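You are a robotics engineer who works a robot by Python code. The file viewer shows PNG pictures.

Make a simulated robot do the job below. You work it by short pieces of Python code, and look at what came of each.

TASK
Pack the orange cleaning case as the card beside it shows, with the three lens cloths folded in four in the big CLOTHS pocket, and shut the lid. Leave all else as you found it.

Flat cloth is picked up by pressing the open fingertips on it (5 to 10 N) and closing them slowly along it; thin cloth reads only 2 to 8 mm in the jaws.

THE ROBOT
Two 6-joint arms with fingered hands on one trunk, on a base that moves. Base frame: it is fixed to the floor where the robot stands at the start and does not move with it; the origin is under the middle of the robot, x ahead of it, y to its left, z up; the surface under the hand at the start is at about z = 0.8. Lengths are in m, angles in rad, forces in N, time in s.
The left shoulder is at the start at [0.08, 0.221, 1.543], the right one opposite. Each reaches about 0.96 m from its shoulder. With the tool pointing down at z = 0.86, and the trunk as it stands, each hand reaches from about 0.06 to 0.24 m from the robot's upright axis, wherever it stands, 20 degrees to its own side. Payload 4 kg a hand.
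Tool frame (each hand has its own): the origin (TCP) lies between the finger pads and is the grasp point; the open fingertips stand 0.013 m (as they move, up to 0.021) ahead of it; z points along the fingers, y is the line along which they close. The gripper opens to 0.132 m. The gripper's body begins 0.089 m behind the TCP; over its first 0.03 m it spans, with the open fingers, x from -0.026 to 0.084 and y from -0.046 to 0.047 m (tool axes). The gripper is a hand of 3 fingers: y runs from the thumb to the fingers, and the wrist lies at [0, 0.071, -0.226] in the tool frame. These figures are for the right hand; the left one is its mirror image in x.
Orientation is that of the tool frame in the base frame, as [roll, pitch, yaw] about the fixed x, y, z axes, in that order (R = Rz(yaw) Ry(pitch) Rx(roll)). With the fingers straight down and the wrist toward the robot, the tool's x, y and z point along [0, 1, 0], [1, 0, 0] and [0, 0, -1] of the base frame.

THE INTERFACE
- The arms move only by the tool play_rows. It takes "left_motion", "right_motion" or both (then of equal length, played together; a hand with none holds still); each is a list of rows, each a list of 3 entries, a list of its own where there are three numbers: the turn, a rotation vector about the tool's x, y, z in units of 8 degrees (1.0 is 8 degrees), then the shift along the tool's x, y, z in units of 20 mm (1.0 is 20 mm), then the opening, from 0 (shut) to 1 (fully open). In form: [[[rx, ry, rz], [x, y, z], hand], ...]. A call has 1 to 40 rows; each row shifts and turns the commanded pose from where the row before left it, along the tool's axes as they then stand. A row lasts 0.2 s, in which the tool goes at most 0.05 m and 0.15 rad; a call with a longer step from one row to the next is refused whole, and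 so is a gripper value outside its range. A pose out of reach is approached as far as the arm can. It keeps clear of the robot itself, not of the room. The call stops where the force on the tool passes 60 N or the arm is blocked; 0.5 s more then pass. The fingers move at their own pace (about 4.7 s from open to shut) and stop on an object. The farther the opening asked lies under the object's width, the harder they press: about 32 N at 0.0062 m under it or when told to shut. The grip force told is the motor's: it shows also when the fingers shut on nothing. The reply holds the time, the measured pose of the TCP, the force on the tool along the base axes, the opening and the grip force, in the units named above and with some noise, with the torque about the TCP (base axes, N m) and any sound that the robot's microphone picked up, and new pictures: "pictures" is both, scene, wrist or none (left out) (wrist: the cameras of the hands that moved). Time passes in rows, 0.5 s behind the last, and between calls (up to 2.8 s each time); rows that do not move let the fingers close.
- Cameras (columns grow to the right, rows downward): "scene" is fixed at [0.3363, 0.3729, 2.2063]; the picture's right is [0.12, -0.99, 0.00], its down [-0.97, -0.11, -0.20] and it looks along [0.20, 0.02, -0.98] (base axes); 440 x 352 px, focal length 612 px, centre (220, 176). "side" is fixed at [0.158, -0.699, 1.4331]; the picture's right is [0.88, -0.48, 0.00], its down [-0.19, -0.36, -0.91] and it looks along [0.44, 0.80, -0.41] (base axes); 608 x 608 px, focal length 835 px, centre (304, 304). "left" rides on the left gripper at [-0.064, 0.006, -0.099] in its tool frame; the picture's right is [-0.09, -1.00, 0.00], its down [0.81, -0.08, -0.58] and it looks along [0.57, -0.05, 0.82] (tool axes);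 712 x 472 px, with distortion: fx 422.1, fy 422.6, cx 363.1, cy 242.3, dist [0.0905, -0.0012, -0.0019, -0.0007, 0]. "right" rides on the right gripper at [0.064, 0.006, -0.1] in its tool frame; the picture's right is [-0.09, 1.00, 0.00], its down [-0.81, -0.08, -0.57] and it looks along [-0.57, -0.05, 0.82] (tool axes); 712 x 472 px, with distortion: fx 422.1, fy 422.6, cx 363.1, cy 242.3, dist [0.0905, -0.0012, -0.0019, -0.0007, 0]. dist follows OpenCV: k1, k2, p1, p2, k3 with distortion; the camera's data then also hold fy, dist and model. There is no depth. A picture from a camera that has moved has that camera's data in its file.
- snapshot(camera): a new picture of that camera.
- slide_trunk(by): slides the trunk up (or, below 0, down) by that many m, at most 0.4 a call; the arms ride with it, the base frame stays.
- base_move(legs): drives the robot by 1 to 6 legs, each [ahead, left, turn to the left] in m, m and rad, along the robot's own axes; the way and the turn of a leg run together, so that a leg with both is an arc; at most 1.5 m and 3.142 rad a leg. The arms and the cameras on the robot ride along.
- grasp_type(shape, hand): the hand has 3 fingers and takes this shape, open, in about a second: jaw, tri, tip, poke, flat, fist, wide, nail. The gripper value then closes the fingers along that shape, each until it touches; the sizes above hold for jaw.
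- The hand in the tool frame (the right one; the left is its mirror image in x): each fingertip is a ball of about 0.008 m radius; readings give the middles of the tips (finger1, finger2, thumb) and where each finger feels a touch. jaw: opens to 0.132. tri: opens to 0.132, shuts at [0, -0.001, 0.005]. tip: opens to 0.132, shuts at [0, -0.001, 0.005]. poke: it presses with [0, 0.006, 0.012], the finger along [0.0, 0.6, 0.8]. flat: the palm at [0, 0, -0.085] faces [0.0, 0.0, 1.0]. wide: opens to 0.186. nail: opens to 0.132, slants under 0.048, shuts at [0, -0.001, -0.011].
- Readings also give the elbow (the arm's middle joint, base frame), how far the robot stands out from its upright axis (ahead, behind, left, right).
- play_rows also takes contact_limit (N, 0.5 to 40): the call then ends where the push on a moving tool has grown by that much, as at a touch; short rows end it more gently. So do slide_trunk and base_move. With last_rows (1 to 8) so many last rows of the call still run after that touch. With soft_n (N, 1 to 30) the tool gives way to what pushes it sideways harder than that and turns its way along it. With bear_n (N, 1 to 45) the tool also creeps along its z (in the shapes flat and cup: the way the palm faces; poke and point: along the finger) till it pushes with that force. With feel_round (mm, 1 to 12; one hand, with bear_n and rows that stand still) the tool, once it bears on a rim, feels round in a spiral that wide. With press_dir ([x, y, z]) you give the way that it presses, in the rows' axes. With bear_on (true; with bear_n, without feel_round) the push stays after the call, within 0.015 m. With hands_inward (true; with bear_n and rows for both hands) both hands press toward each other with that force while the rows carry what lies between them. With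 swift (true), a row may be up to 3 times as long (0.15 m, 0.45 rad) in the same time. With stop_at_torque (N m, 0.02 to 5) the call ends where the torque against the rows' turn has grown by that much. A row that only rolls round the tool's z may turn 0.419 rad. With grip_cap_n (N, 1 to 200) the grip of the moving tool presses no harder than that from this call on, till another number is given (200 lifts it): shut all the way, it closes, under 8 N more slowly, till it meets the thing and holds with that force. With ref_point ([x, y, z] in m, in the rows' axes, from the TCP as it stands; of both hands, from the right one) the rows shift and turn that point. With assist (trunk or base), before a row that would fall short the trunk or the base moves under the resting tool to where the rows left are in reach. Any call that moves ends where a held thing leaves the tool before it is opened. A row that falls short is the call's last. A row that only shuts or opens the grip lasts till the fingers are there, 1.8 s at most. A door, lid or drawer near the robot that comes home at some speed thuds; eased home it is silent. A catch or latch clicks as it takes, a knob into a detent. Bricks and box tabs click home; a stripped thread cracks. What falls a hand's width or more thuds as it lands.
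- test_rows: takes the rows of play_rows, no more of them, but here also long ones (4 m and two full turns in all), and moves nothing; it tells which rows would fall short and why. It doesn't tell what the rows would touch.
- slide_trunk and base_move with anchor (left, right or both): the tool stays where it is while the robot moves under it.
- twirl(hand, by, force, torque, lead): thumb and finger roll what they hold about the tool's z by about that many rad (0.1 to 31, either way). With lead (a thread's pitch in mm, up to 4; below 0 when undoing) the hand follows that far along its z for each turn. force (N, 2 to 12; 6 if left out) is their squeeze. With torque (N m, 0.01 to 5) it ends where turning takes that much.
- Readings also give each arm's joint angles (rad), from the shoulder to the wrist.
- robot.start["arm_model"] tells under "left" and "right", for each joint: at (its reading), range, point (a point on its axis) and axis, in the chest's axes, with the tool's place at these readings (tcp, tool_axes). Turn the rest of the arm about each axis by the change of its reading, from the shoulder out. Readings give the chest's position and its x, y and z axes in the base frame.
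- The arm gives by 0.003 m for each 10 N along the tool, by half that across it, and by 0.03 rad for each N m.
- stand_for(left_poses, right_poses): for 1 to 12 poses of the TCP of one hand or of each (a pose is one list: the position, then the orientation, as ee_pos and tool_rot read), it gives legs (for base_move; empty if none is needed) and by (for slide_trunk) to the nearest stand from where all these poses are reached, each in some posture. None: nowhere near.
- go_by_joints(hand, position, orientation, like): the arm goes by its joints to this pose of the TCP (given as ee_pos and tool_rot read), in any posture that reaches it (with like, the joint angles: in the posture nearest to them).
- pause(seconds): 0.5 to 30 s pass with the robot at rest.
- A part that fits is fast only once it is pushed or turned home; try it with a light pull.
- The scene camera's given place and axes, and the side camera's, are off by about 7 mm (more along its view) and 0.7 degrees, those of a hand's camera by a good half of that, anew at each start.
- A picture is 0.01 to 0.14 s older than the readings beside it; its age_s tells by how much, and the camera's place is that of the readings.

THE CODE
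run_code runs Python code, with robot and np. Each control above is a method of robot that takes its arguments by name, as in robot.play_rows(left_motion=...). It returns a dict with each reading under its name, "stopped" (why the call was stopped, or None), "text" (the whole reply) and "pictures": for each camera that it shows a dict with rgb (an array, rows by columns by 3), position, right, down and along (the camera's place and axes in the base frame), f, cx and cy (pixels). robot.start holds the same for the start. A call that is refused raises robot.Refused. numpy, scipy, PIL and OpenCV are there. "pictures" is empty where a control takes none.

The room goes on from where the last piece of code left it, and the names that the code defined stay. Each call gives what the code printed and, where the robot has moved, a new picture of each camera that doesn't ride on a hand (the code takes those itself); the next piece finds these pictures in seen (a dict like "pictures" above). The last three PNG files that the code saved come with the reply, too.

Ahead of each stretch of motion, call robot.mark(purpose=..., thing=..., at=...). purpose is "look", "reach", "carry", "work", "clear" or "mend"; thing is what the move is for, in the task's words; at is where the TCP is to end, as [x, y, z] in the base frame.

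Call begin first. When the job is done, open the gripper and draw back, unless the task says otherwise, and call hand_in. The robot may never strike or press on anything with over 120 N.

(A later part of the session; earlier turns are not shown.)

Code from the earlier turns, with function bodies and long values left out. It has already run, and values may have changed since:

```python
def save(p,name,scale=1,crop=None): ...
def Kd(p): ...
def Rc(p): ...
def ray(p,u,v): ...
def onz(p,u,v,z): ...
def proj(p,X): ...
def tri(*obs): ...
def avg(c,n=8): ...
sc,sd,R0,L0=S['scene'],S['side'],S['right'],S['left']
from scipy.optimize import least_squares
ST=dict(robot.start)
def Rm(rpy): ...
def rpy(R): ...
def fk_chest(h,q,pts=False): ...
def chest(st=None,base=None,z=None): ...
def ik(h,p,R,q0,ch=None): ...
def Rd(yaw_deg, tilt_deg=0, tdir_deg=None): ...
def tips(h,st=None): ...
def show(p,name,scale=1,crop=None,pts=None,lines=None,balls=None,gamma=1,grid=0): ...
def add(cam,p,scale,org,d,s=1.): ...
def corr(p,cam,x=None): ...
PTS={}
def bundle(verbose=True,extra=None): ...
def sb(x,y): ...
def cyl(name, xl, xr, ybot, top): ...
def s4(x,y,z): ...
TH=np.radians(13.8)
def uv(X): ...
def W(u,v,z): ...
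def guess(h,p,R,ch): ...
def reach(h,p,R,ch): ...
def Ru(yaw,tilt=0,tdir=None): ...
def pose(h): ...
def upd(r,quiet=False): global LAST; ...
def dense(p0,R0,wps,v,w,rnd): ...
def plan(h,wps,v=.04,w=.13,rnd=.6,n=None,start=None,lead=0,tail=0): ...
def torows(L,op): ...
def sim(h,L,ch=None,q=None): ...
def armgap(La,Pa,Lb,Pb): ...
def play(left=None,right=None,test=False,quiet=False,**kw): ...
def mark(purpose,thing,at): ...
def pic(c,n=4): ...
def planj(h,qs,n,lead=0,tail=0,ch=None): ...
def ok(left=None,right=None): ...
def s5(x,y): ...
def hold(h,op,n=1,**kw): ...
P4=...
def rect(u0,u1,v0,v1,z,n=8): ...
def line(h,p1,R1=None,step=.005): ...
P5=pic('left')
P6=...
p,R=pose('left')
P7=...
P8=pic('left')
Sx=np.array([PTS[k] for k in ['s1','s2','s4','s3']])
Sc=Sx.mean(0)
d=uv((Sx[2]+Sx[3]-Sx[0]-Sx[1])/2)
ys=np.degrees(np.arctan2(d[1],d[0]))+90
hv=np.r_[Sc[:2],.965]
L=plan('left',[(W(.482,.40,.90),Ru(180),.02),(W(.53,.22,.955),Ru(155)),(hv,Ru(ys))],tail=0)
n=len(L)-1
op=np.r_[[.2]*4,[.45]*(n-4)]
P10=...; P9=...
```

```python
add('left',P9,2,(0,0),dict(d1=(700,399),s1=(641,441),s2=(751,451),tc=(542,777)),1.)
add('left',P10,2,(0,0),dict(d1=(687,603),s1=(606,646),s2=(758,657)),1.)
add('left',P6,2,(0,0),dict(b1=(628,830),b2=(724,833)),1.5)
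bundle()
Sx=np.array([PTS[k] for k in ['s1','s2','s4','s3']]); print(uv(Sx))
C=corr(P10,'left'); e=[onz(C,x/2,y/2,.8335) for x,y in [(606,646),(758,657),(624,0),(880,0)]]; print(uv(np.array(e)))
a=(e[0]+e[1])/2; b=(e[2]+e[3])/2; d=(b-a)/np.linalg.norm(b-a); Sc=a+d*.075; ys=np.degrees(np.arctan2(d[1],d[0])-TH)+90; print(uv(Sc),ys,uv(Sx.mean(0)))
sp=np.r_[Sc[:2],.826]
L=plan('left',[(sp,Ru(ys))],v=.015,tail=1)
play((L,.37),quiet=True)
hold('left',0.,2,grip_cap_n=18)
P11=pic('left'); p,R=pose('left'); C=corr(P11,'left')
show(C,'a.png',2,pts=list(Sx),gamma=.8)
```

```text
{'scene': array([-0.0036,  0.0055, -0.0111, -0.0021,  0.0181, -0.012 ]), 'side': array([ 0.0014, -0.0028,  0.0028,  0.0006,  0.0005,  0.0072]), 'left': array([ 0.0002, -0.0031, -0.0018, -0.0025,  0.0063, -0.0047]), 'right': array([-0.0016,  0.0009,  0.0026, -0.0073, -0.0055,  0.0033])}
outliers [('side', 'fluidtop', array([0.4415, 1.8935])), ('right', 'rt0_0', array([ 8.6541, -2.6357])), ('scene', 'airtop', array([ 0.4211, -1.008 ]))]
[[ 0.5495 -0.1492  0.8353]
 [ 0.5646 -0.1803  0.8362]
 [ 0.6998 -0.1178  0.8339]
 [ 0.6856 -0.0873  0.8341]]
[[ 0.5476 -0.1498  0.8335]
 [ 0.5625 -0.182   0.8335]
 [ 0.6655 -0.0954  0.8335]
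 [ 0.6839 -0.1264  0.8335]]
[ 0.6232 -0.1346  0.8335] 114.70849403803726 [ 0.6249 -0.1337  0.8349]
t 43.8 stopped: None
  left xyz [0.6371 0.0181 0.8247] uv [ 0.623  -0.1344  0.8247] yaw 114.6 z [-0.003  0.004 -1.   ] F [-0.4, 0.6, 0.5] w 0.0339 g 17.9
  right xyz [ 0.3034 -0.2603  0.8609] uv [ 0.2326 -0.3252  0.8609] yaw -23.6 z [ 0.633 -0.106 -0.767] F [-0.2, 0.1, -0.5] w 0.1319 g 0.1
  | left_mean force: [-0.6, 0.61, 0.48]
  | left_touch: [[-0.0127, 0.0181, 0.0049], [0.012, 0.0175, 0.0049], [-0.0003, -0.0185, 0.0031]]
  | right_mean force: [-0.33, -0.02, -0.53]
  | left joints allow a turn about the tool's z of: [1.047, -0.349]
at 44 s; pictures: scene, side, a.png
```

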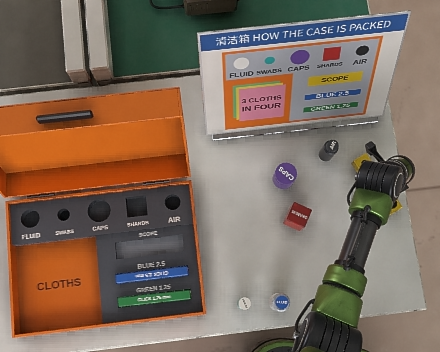

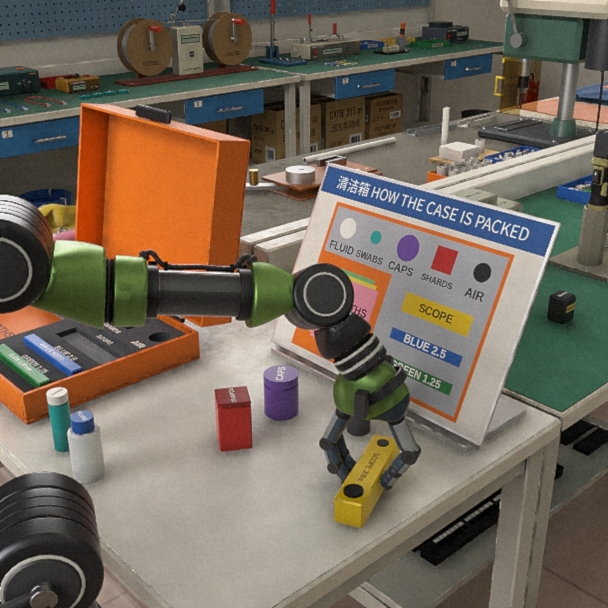

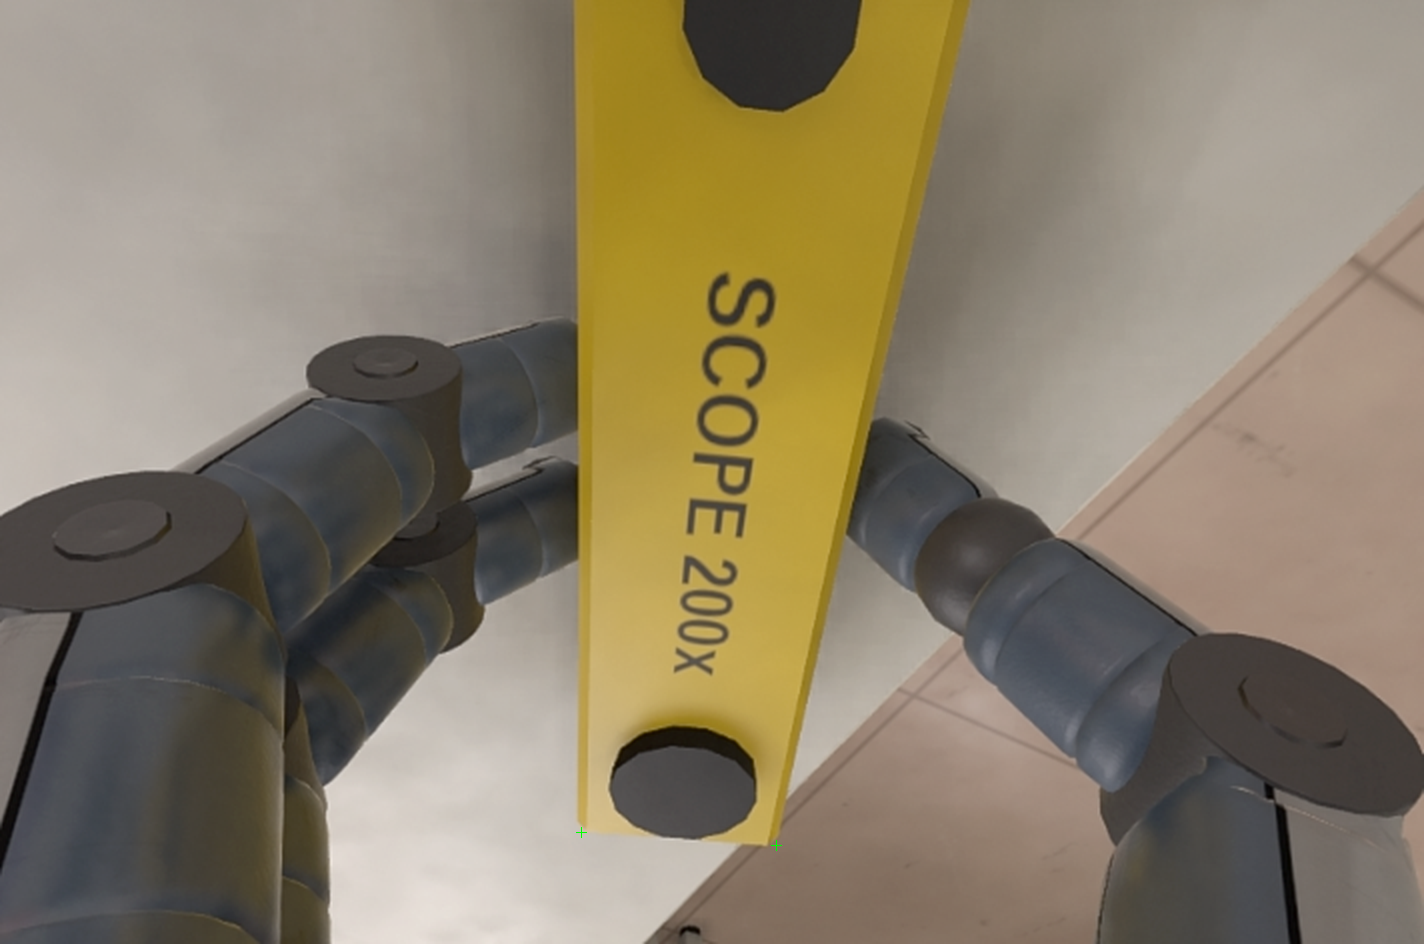

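```python
p,R=pose('left'); C=corr(P11,'left')
print([(R.T@(onz(C,x/2,y/2,.835)-p)) for x,y in [(589,833),(769,846),(597,0),(950,0),(742,274),(692,676)]])
L=plan('left',[(p+[0,0,.07],Ru(115),.025),(W(.585,-.04,.94),Ru(135)),(W(.54,.20,.935),Ru(175)),(W(.541,.385,.905),Ru(180)),(W(.5412,.4015,.872),Ru(180),.02)],tail=1)
sim('left',L)
if ok(L):
    mark('carry','scope',W(.541,.4015,.85))
    play(L)
    P12=pic('left'); C=corr(P12,'left'); show(C,'a.png',2,lines=[rect(.522,.560,.326,.480,.834)],gamma=.6)
    p,R=pose('left'); print([uv(onz(C,x/2,y/2,p[2]+.0103)) for x,y in [(589,833),(769,846),(597,0),(950,0)]])
    show(corr(pic('side'),'side'),'b.png',8,(0,280,160,400),lines=[rect(.522,.560,.326,.480,.834)],gamma=.6)
```

```text
[array([ 0.0737,  0.016 , -0.0102]), array([ 0.0744, -0.0164, -0.0104]), array([-0.0559,  0.016 , -0.0102]), array([-0.0589, -0.0154, -0.0104]), array([-0.0323,  0.0003, -0.0103]), array([ 0.0318,  0.0009, -0.0103])]
left rows 22 maxerr 0.0000 minmargin 0.00 at 13 min elbow 0.95 q [ 0.78  0.05  0.    1.68  0.37 -1.13  2.54]
t 49.1 stopped: None
  left xyz [0.4299 0.5188 0.8688] uv [0.5412 0.4013 0.8688] yaw -180.0 z [ 0.007 -0.004 -1.   ] F [-0.7, 0.2, -0.6] w 0.0337 g 18.1
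  right xyz [ 0.3031 -0.259   0.8616] uv [ 0.2326 -0.3238  0.8616] yaw -23.5 z [ 0.633 -0.106 -0.767] F [-0.6, -0.3, -0.9] w 0.1319 g 0.0
  | left_touch: [[-0.0122, 0.0178, 0.0054], [0.0117, 0.0177, 0.0055], [-0.0005, -0.018, 0.0022]]
  | left joints allow a turn about the tool's z of: [1.571, -0.349]
[array([0.5239, 0.3276, 0.8791]), array([0.5564, 0.3263, 0.8791]), array([0.524 , 0.4575, 0.8791]), array([0.5553, 0.4604, 0.8791])]
at 49 s; pictures: scene, side, a.png, b.png
```

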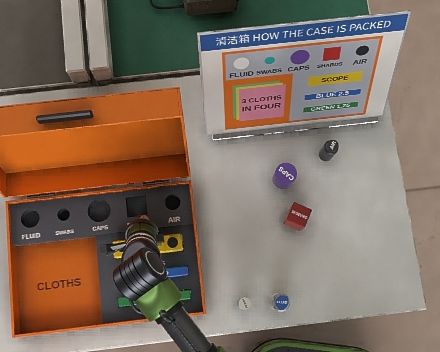

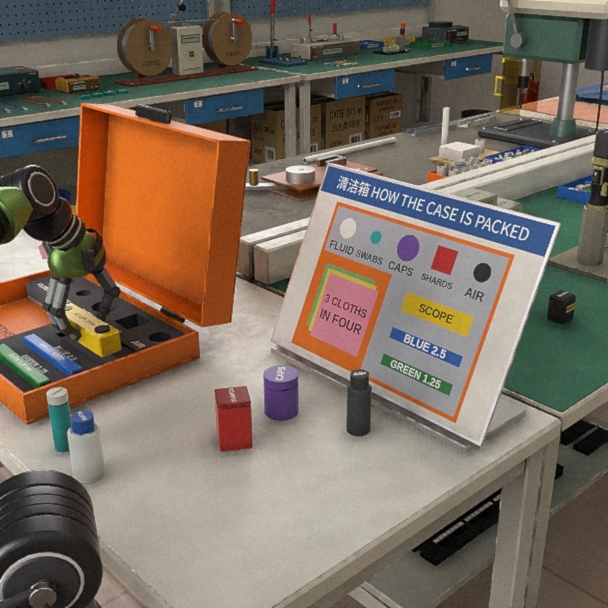

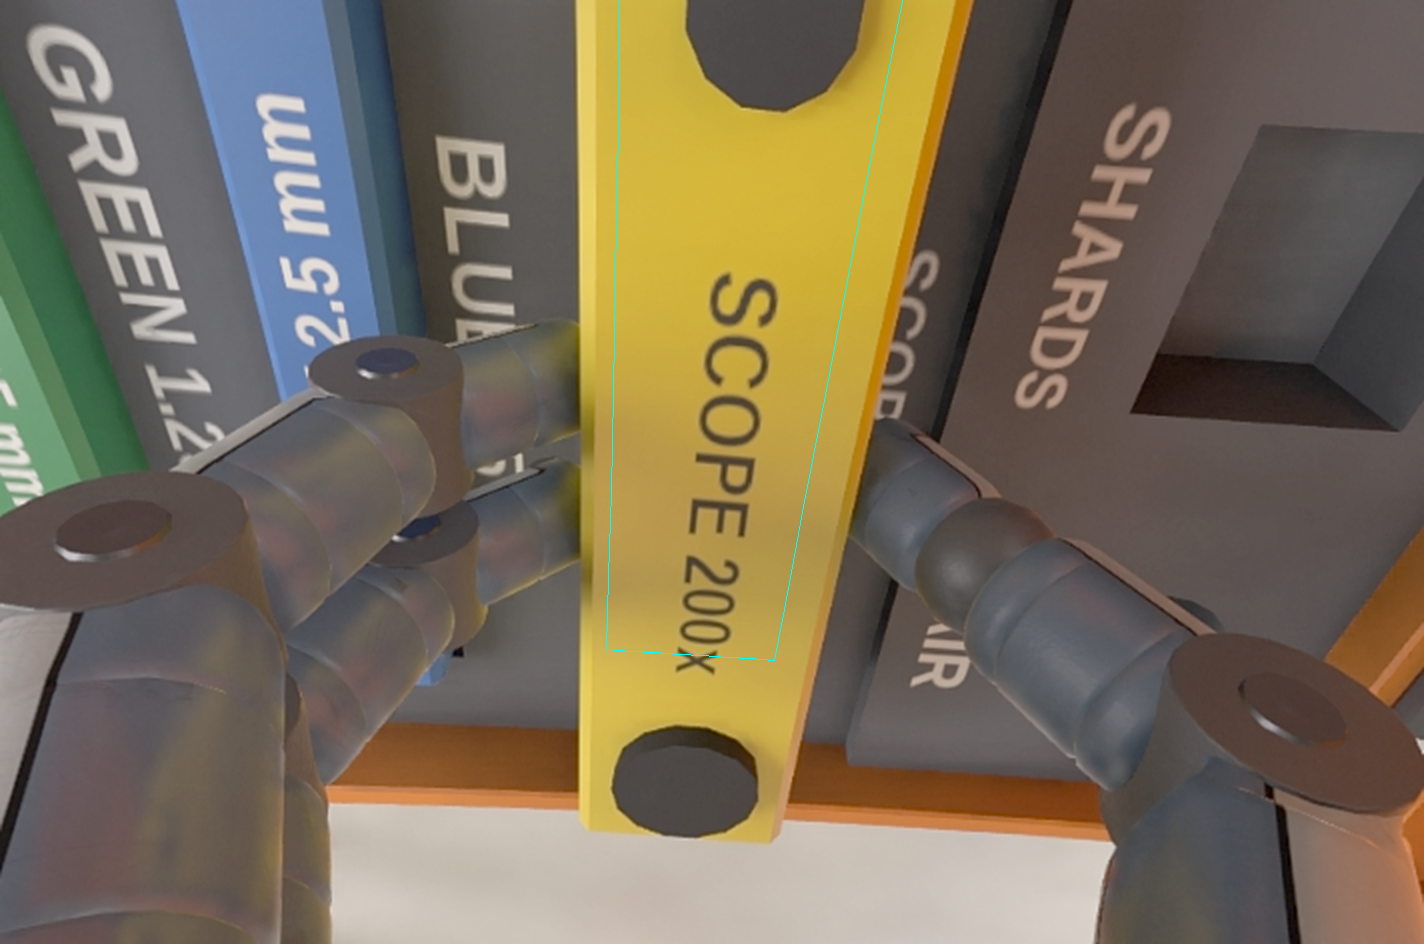

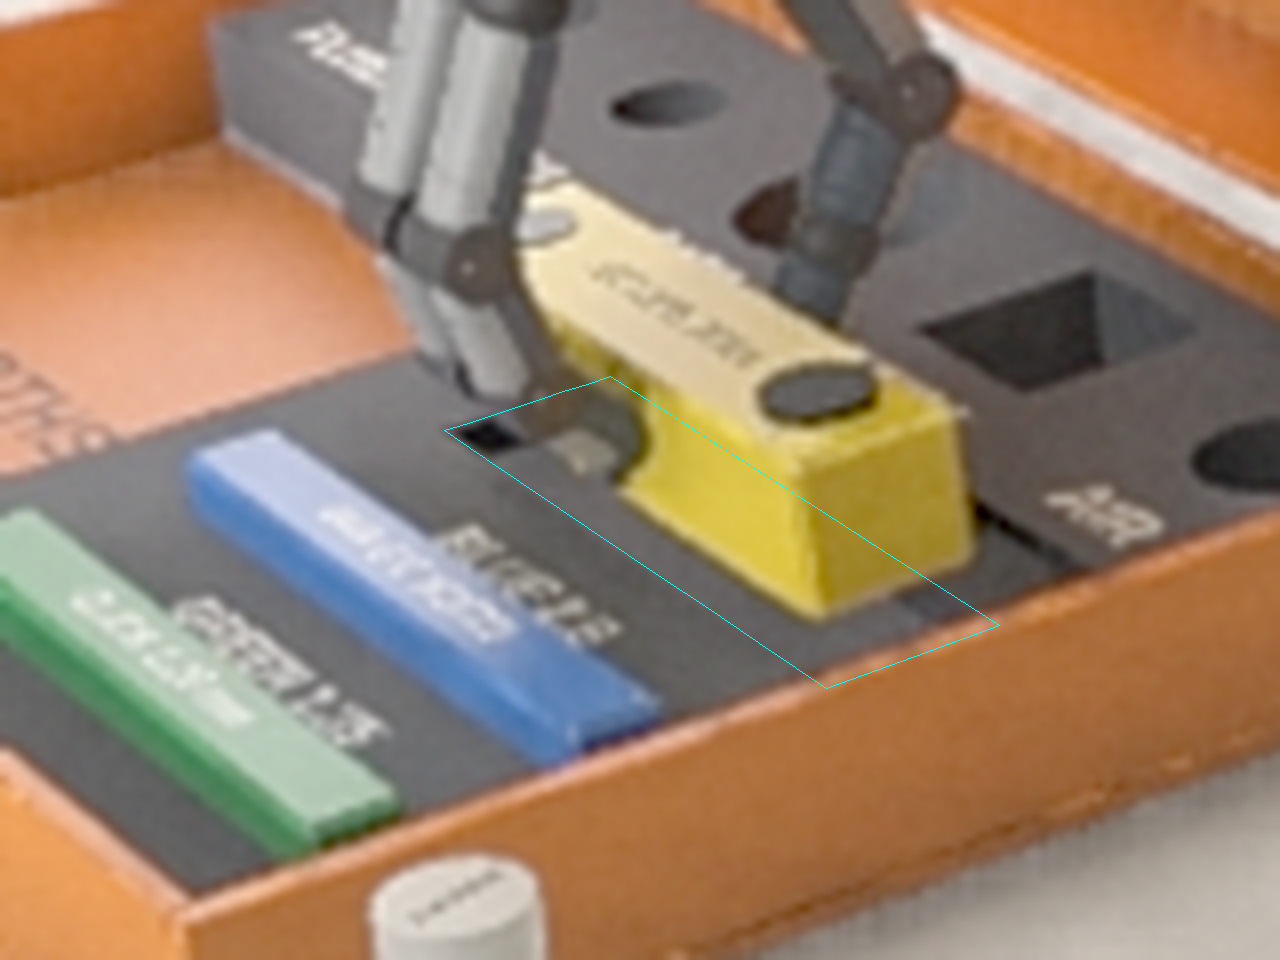

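```python
C=corr(P12,'left'); bpc=uv(onz(C,464/2,657/2,.834)); print('blue BR now',bpc)
print('P5 blue BR',uv(onz(corr(P5,'left'),979/2,776/2,.834)),'P8 scopeFR',uv(onz(corr(P8,'left'),670/1.5,569/1.5,.834)),'P7 scopeFR',uv(onz(corr(P7,'left'),879/2,690/2,.834)),'P4',[uv(onz(corr(P4,'left'),x/2,y/2,.834)) for x,y in [(1053,568),(1187,577)]])
print('shards hole',[uv(onz(C,x/2,y/2,.842)) for x,y in [(1261,125),(1130,412),(1400,431)]])
print('tri', [uv(tri((C,a[0]/2,a[1]/2),(corr(sd,'side'),*s5(*b)),(corr(sc,'scene'),c[0]/4,70+c[1]/4))[0]) for a,b,c in [((1261,125),(573,755),(508,590)),((1130,412),(640,796),(590,581))]])
```

```text
blue BR now [0.4905 0.3211 0.834 ]
P5 blue BR [0.4903 0.3219 0.834 ] P8 scopeFR [0.5221 0.3268 0.834 ] P7 scopeFR [0.5221 0.3266 0.834 ] P4 [array([0.5239, 0.3261, 0.834 ]), array([0.5596, 0.3266, 0.834 ])]
shards hole [array([0.61  , 0.4458, 0.842 ]), array([0.6103, 0.4009, 0.842 ]), array([0.6551, 0.4009, 0.842 ])]
tri [array([0.6119, 0.4455, 0.8399]), array([0.6112, 0.3999, 0.8409])]
at 49 s; pictures: none, as the robot has not moved
```

```python
play(line('left',W(.5418,.4022,.847),Ru(180),.003),contact_limit=4)
P13=pic('left'); show(corr(P13,'left'),'a.png',1.5,gamma=.6)
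show(corr(pic('side'),'side'),'b.png',6,(0,280,160,400),gamma=.6)
```

```text
t 51.1 stopped: None
  left xyz [0.4305 0.5197 0.8476] uv [0.542  0.402  0.8476] yaw -180.0 z [-0.003 -0.001 -1.   ] F [-1.3, -0.1, -0.5] w 0.0337 g 17.7
  right xyz [ 0.3031 -0.2589  0.8616] uv [ 0.2326 -0.3237  0.8616] yaw -23.5 z [ 0.633 -0.106 -0.767] F [-0.7, 0.1, -0.7] w 0.1319 g 0.0
  | left_touch: [[-0.0118, 0.0186, 0.0054], [0.0126, 0.0188, 0.0057], [0.0005, -0.0177, 0.0034]]
  | left joints allow a turn about the tool's z of: [1.571, -0.349]
at 51 s; pictures: scene, side, a.png, b.png
```

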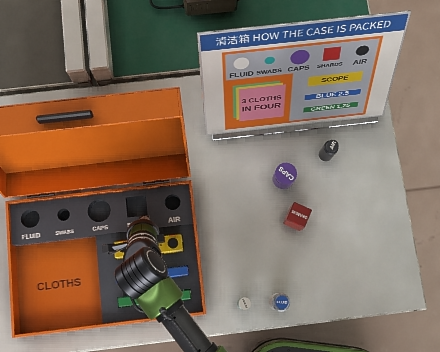

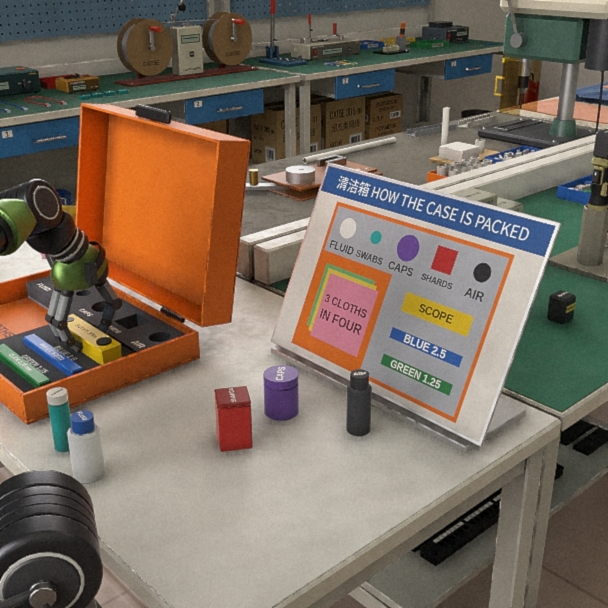

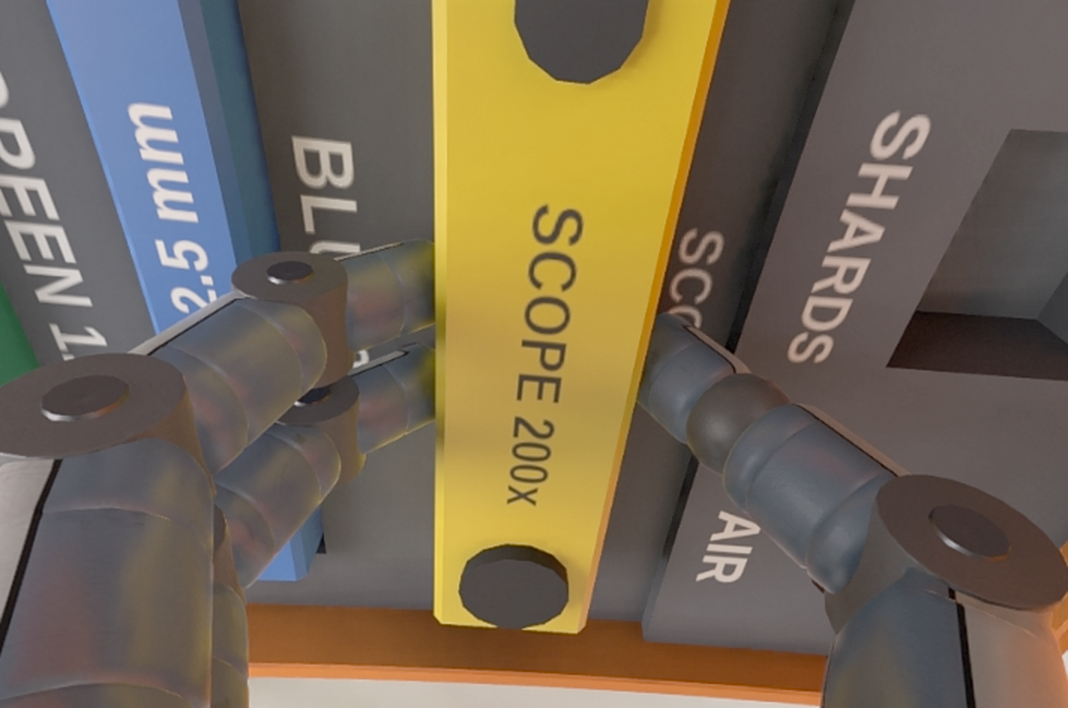

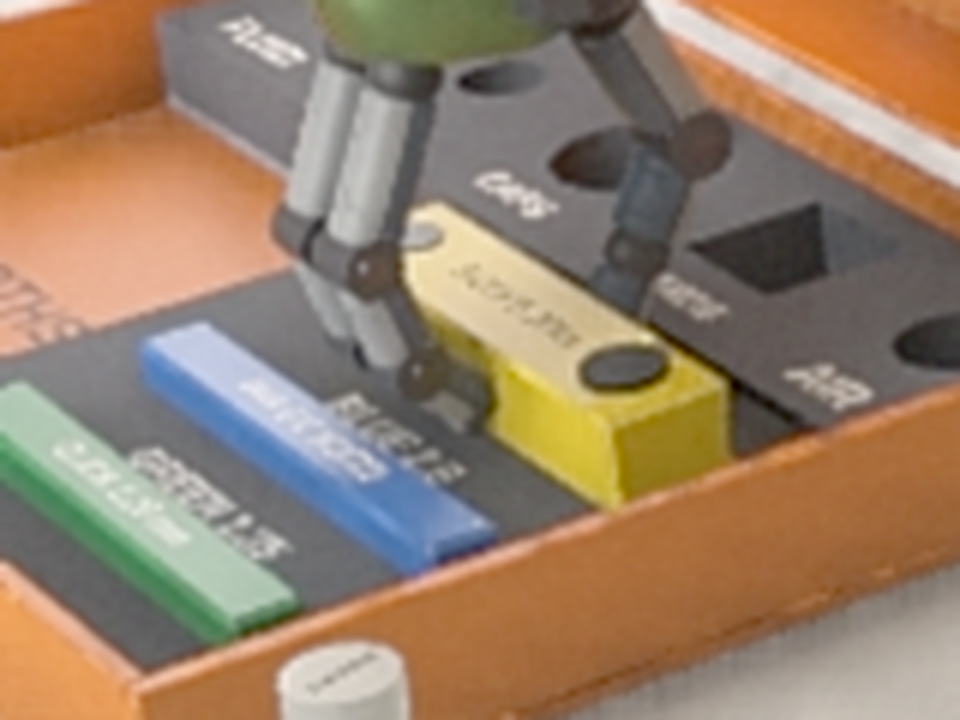

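```python
C=corr(P12,'left'); T=onz(C,1400/2,431/2,.841); o,w=ray(C,1312/2,363/2); s=((T-o)[:2]@w[:2])/(w[:2]@w[:2]); print('hole bottom',uv(o+s*w))
add('left',P12,2,(0,0),dict(shFL=(1261,125),shFR=(1130,412),shBR=(1400,431),bpBR=(464,657)),1.)
add('left',P13,1.5,(0,0),dict(shFL=(1012,129),shFR=(886,367)),1.)
add('side',sd,5,(0,170),dict(shFL=(573,755),shFR=(640,796),shBL=(682,718)),.6)
add('scene',sc,4,(0,70),dict(shFL=(508,590),shFR=(590,581),shBR=(585,502),shBL=(503,511)),.6)
bundle()
for n in ['shFL','shFR','shBR','shBL','hF','hS','hC','hA','capstop','airtop','swabtop','fluidtop','r1','r2','r3','r4']: print(n,uv(PTS[n]))
mark('clear','scope',W(.542,.402,.9))
hold('left',.32,1,quiet=True)
cp=np.r_[PTS['capstop'][:2],.854]
L=plan('left',[(W(.543,.40,.905),Ru(180),.02),(W(.61,.22,.925),Ru(155)),(cp+[0,0,.055],Ru(135))],tail=1)
sim('left',L); n=len(L)-1
op=np.r_[[.32]*4,[.53]*(n-4)]
if ok((L,op)):
    mark('reach','caps tub',cp)
    play((L,op))
    P14=pic('left')
    def circ(c,r,n=33): a=np.linspace(0,2*np.pi,n); return np.array(c)+r*np.stack([np.cos(a),np.sin(a),0*a],1)
    show(corr(P14,'left'),'a.png',2,lines=[circ(PTS['capstop'],.024)],gamma=.8)
```

```text
hole bottom [0.656  0.4002 0.8158]
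{'scene': array([-0.0038,  0.0058, -0.0114, -0.0019,  0.0181, -0.0124]), 'side': array([ 0.0019, -0.0041,  0.0028, -0.0006,  0.    ,  0.007 ]), 'left': array([ 0.0001, -0.0029, -0.0016, -0.0015,  0.007 , -0.0036]), 'right': array([-0.0016,  0.001 ,  0.0027, -0.0071, -0.005 ,  0.0033])}
outliers [('side', 'fluidtop', array([0.4903, 1.9063])), ('right', 'rt0_0', array([ 8.7491, -2.6575])), ('scene', 'airtop', array([ 0.4189, -1.0019]))]
shFL [0.6118 0.4453 0.8395]
shFR [0.6112 0.4    0.8405]
shBR [0.6572 0.3995 0.8399]
shBL [0.6561 0.4455 0.8398]
hF [0.6323 0.6614 0.8414]
hS [0.6333 0.5871 0.8407]
hC [0.6329 0.5076 0.8409]
hA [0.6343 0.3404 0.8399]
capstop [0.667  0.0788 0.8645]
airtop [ 0.7128 -0.0294  0.8912]
swabtop [0.3924 0.2096 0.8888]
fluidtop [0.3856 0.13   0.8885]
r1 [0.5394 0.0566 0.8764]
r2 [0.5768 0.0342 0.8757]
r3 [0.5974 0.0697 0.8761]
r4 [0.5603 0.0912 0.8766]
left rows 15 maxerr 0.0000 minmargin 0.41 at 5 min elbow 1.44 q [ 0.1   0.31  0.    1.44  0.43 -1.2   2.45]
t 56.2 stopped: None
  left xyz [0.6295 0.2357 0.9089] uv [0.6676 0.0787 0.9089] yaw 135.0 z [ 0.003 -0.002 -1.   ] F [-1.3, 0.4, 0.6] w 0.0697 g 0.0
  right xyz [ 0.3033 -0.2595  0.8613] uv [ 0.2326 -0.3244  0.8613] yaw -23.6 z [ 0.633 -0.106 -0.767] F [-0.7, -0.2, -0.5] w 0.1319 g 0.1
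  | left joints allow a turn about the tool's z of: [1.571, -0.349]
at 56 s; pictures: scene, side, a.png
```

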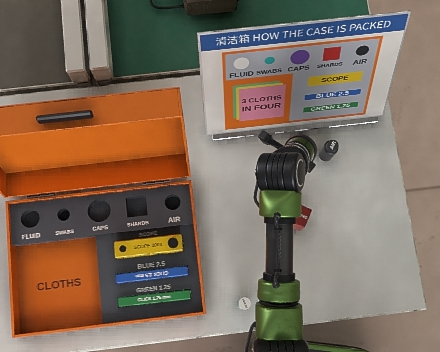

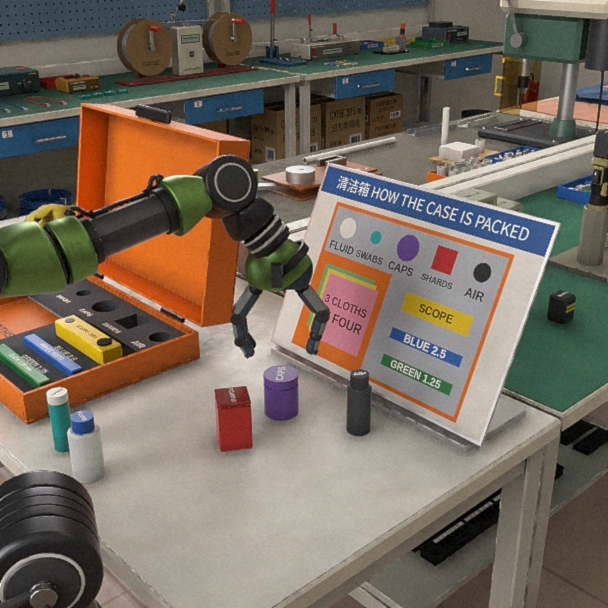

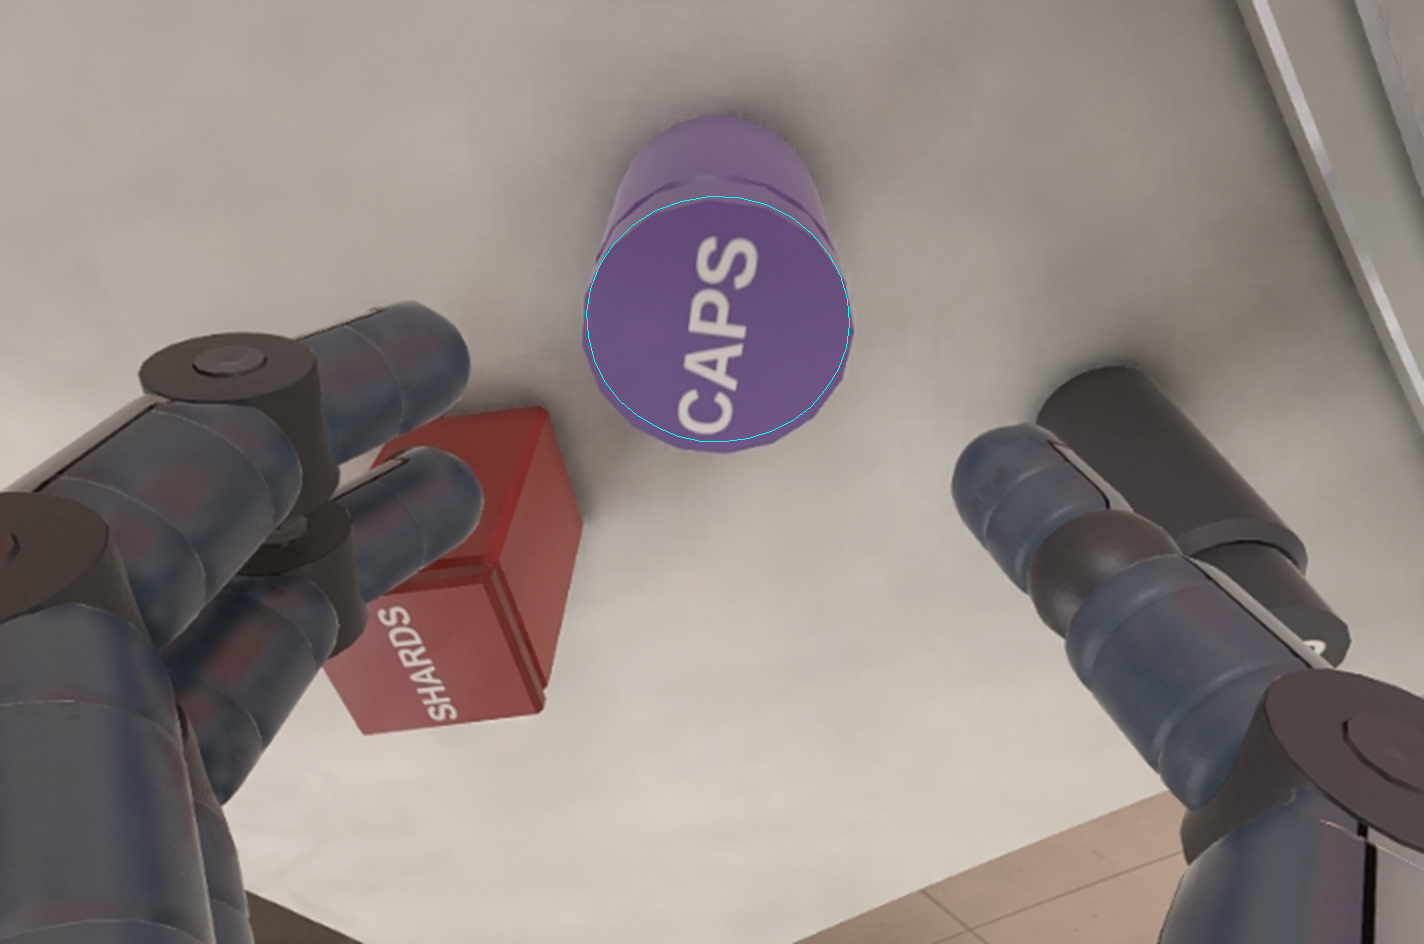

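```python
add('left',P14,2,(0,0),dict(r3=(486,582),r2=(542,712),r1=(364,735)),1.2)
def fitcirc(C,pix,z,s=2):
    Q=np.array([onz(C,x/s,y/s,z) for x,y in pix]); r=least_squares(lambda x:np.linalg.norm(Q[:,:2]-x[:2],axis=1)-x[2],np.r_[Q[:,:2].mean(0),.02]); return np.r_[r.x[:2],z],r.x[2]
c,r=fitcirc(corr(P14,'left'),[(583,330),(853,330),(718,454),(718,201),(620,420),(815,418)],.8655); print(uv(c),r)
cp=np.r_[c[:2],.854]
play((plan('left',[(cp,Ru(135))],v=.018,tail=1),.47),quiet=True)
hold('left',0.,2,grip_cap_n=15)
print(ST['left_fingertips'])
p,R=pose('left'); P15=pic('left')
hC=W(.634,.5076,0)
L=plan('left',[(p+[0,0,.06],Ru(135),.025),(W(.62,.24,.945),Ru(135)),(W(.62,.44,.94),Ru(135)),(hC+[0,0,.93],Ru(135),.02),(hC+[0,0,.908],Ru(135),.015)],tail=1)
sim('left',L)
if .04<ST['left_gripper_width']<.055 and ok(L):
    mark('carry','caps tub',hC+[0,0,.868])
    play(L)
    P16=pic('left'); C=corr(P16,'left'); p2,R2=pose('left')
    show(C,'a.png',2,lines=[circ(hC+[0,0,.841],.026),circ(p2+[0,0,.8655-p[2]],.0243),rect(.6113,.657,.3997,.4454,.84)],gamma=.6)
    show(corr(pic('side'),'side'),'b.png',8,(30,230,190,360),lines=[circ(hC+[0,0,.841],.026),circ(p2+[0,0,.801-p[2]],.0243)],gamma=.6)
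```

```text
[0.6659 0.0777 0.8655] 0.024921831982049746
t 59.5 stopped: None
  left xyz [0.6274 0.2352 0.8536] uv [0.6654 0.0788 0.8536] yaw 135.0 z [-0.004  0.005 -1.   ] F [-1.1, 0.3, 0.8] w 0.0432 g 15.0
  right xyz [ 0.3033 -0.2594  0.8614] uv [ 0.2327 -0.3243  0.8614] yaw -23.6 z [ 0.633 -0.108 -0.767] F [-0.7, -0.3, -0.8] w 0.1319 g 0.2
  | left_mean force: [-1.01, 0.26, 0.76]
  | left_touch: [[-0.0091, 0.0253, 0.0043], [0.0096, 0.0244, 0.006], [-0.0007, -0.0241, 0.0034]]
  | right_mean force: [-0.56, -0.14, -0.85]
  | left joints allow a turn about the tool's z of: [2.967, -0.349]
[[-0.0118, 0.0314, 0.0054], [0.0116, 0.0289, 0.0051], [-0.0002, -0.0295, 0.003]]
left rows 21 maxerr 0.0000 minmargin 0.40 at 14 min elbow 1.00 q [ 0.91  0.59  0.    1.    0.69 -1.51  1.67]
t 64.6 stopped: None
  left xyz [0.495  0.6445 0.9067] uv [0.6344 0.5078 0.9067] yaw 135.0 z [-0.001 -0.005 -1.   ] F [-1.2, 0.4, 0.6] w 0.0431 g 15.2
  right xyz [ 0.3033 -0.2587  0.8616] uv [ 0.2328 -0.3236  0.8616] yaw -23.5 z [ 0.633 -0.106 -0.767] F [-0.5, -0.4, -1.1] w 0.1319 g 0.1
  | left_touch: [[-0.0099, 0.0251, 0.0052], [0.0092, 0.0239, 0.0048], [-0.0011, -0.0224, 0.0043]]
  | left joints allow a turn about the tool's z of: [1.047, -1.222]
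at 65 s; pictures: scene, side, a.png, b.png
```

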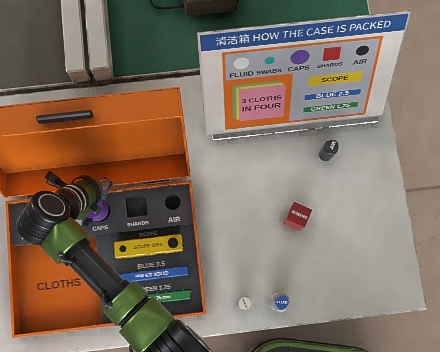

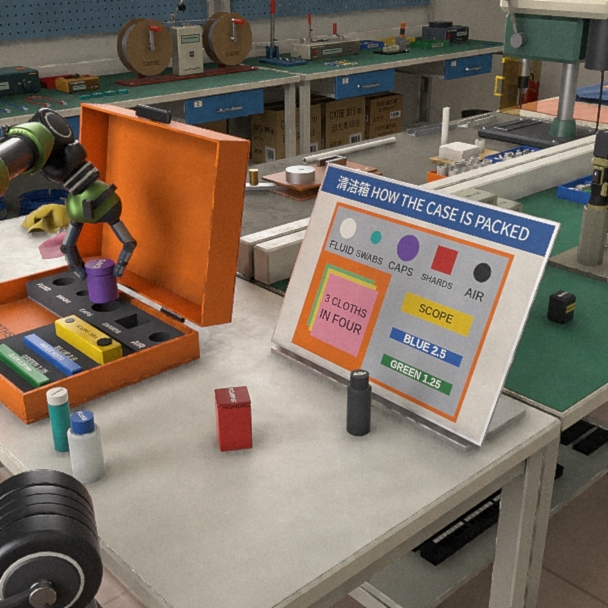

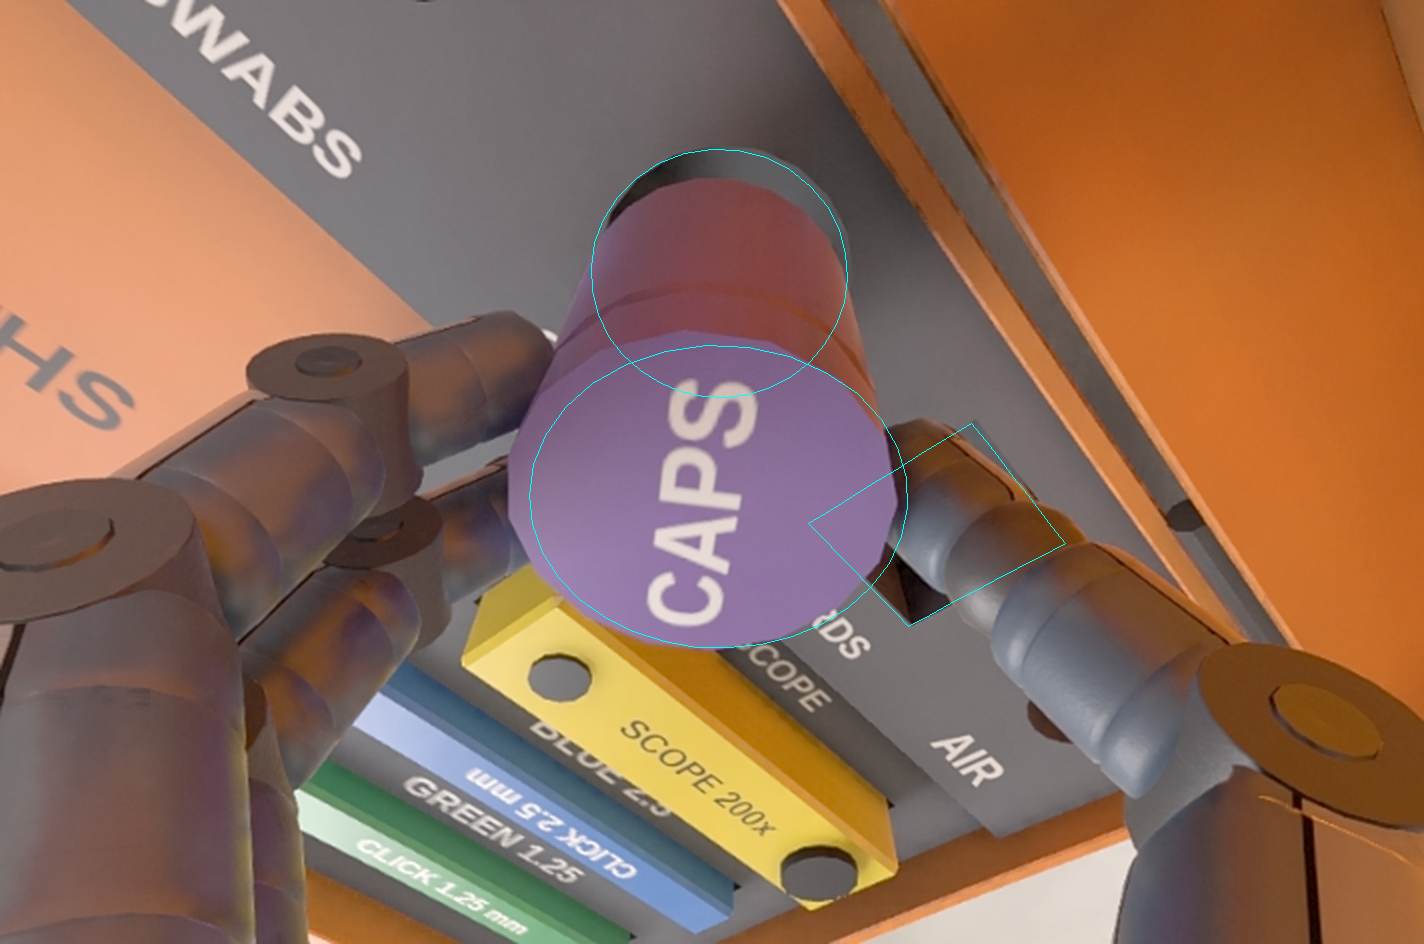

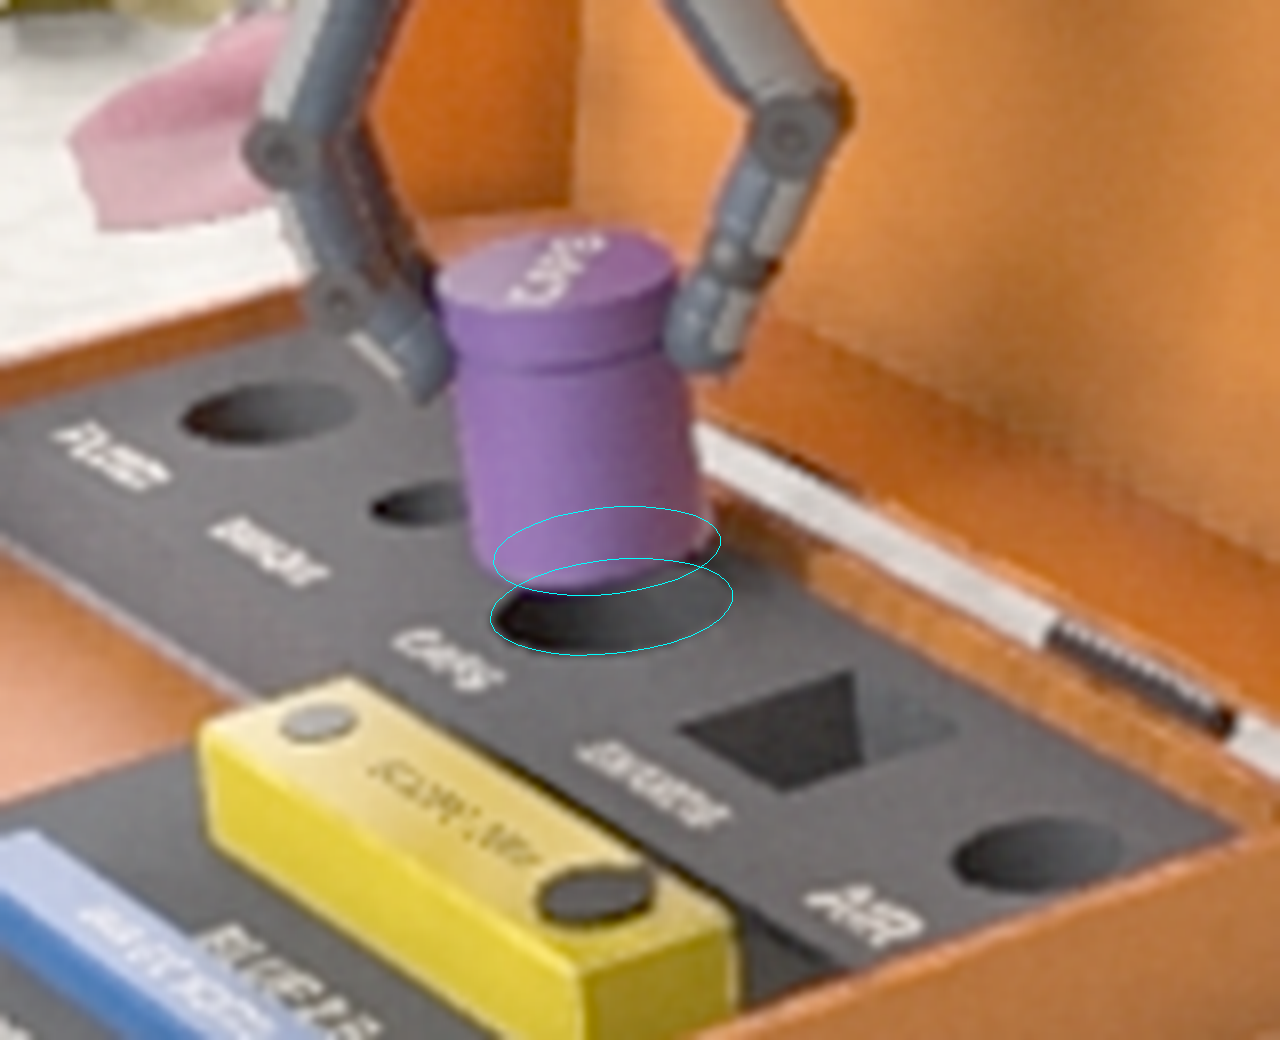

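```python
C=corr(P16,'left')
def fitc(C,pix,z,r,s=2):
    Q=np.array([onz(C,x/s,y/s,z) for x,y in pix]); x0=fitcirc(C,pix,z,s)[0][:2]
    x=least_squares(lambda x:np.linalg.norm(Q[:,:2]-x,axis=1)-r,x0); return np.r_[x.x,z]
tb=[(612,224),(640,198),(690,180),(740,180),(785,197),(822,230)]; hb=[(608,220),(640,178),(690,153),(740,147),(790,162),(830,205),(847,245)]
zb=p2[2]-(.8536-.801)
print(fitcirc(C,tb,zb)[1],fitcirc(C,hb,.8405)[1])
a=fitc(C,tb,zb,.025); b=fitc(C,hb,.8405,.027); t=fitcirc(C,[(508,460),(510,515),(898,495),(685,331),(775,343),(700,649),(590,615),(850,595),(560,380)],zb+.0655)
print(uv(a),uv(b),uv(t[0]),t[1])
show(C,'a.png',4,(270,50,450,200),lines=[circ(a,.025),circ(b,.027)],gamma=.6)
```

```text
0.025131904152399687 0.02538554616555277
[0.6332 0.5079 0.8541] [0.6339 0.5063 0.8405] [0.634  0.5104 0.9196] 0.024745162393384798
at 65 s; pictures: a.png
```

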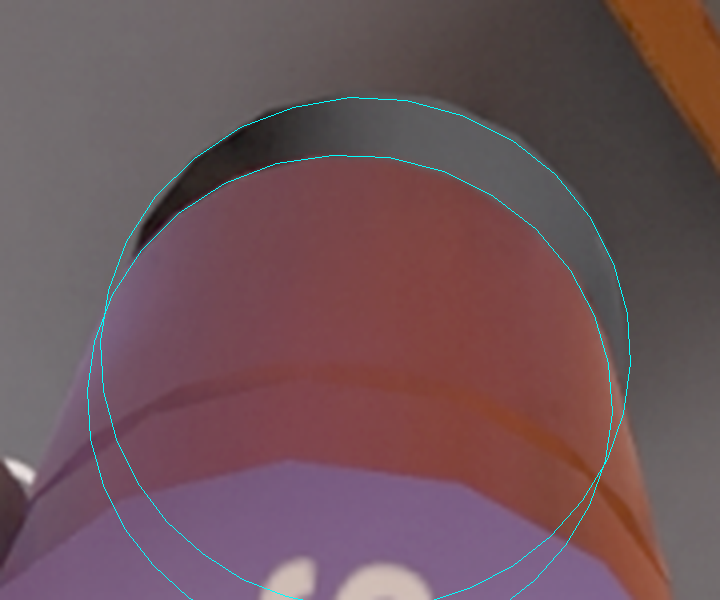

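```python
def insert(h,u,v,z1,z2,R,lim=5):
    p,R0=pose(h); q=W(u,v,z1); L=line(h,q,R,.004); n=int(np.ceil((z1-z2)/.004))
    L+=[(W(u,v,z1+(z2-z1)*(i+1)/n),R) for i in range(n)]
    return play(**{h:L},contact_limit=lim)
insert('left',.6352,.5060,.900,.865,Ru(135))
show(corr(pic('side'),'side'),'b.png',6,(30,230,190,360),gamma=.6)
show(corr(pic('left'),'left'),'a.png',1.5,gamma=.6)
```

```text
t 67.2 stopped: None
  left xyz [0.4958 0.6424 0.8653] uv [0.6347 0.5056 0.8653] yaw 135.0 z [ 0.006  0.002 -1.   ] F [-1.5, 0.4, 1.6] w 0.0434 g 14.5
  right xyz [ 0.3033 -0.2587  0.8616] uv [ 0.2328 -0.3236  0.8616] yaw -23.5 z [ 0.633 -0.106 -0.767] F [-0.4, -0.2, -1.0] w 0.1319 g 0.2
  | left_touch: [[-0.0098, 0.0249, 0.0045], [0.0088, 0.0224, 0.0048], [-0.0013, -0.0238, 0.0038]]
  | left joints allow a turn about the tool's z of: [0.698, -1.222]
at 67 s; pictures: scene, side, b.png, a.png
```

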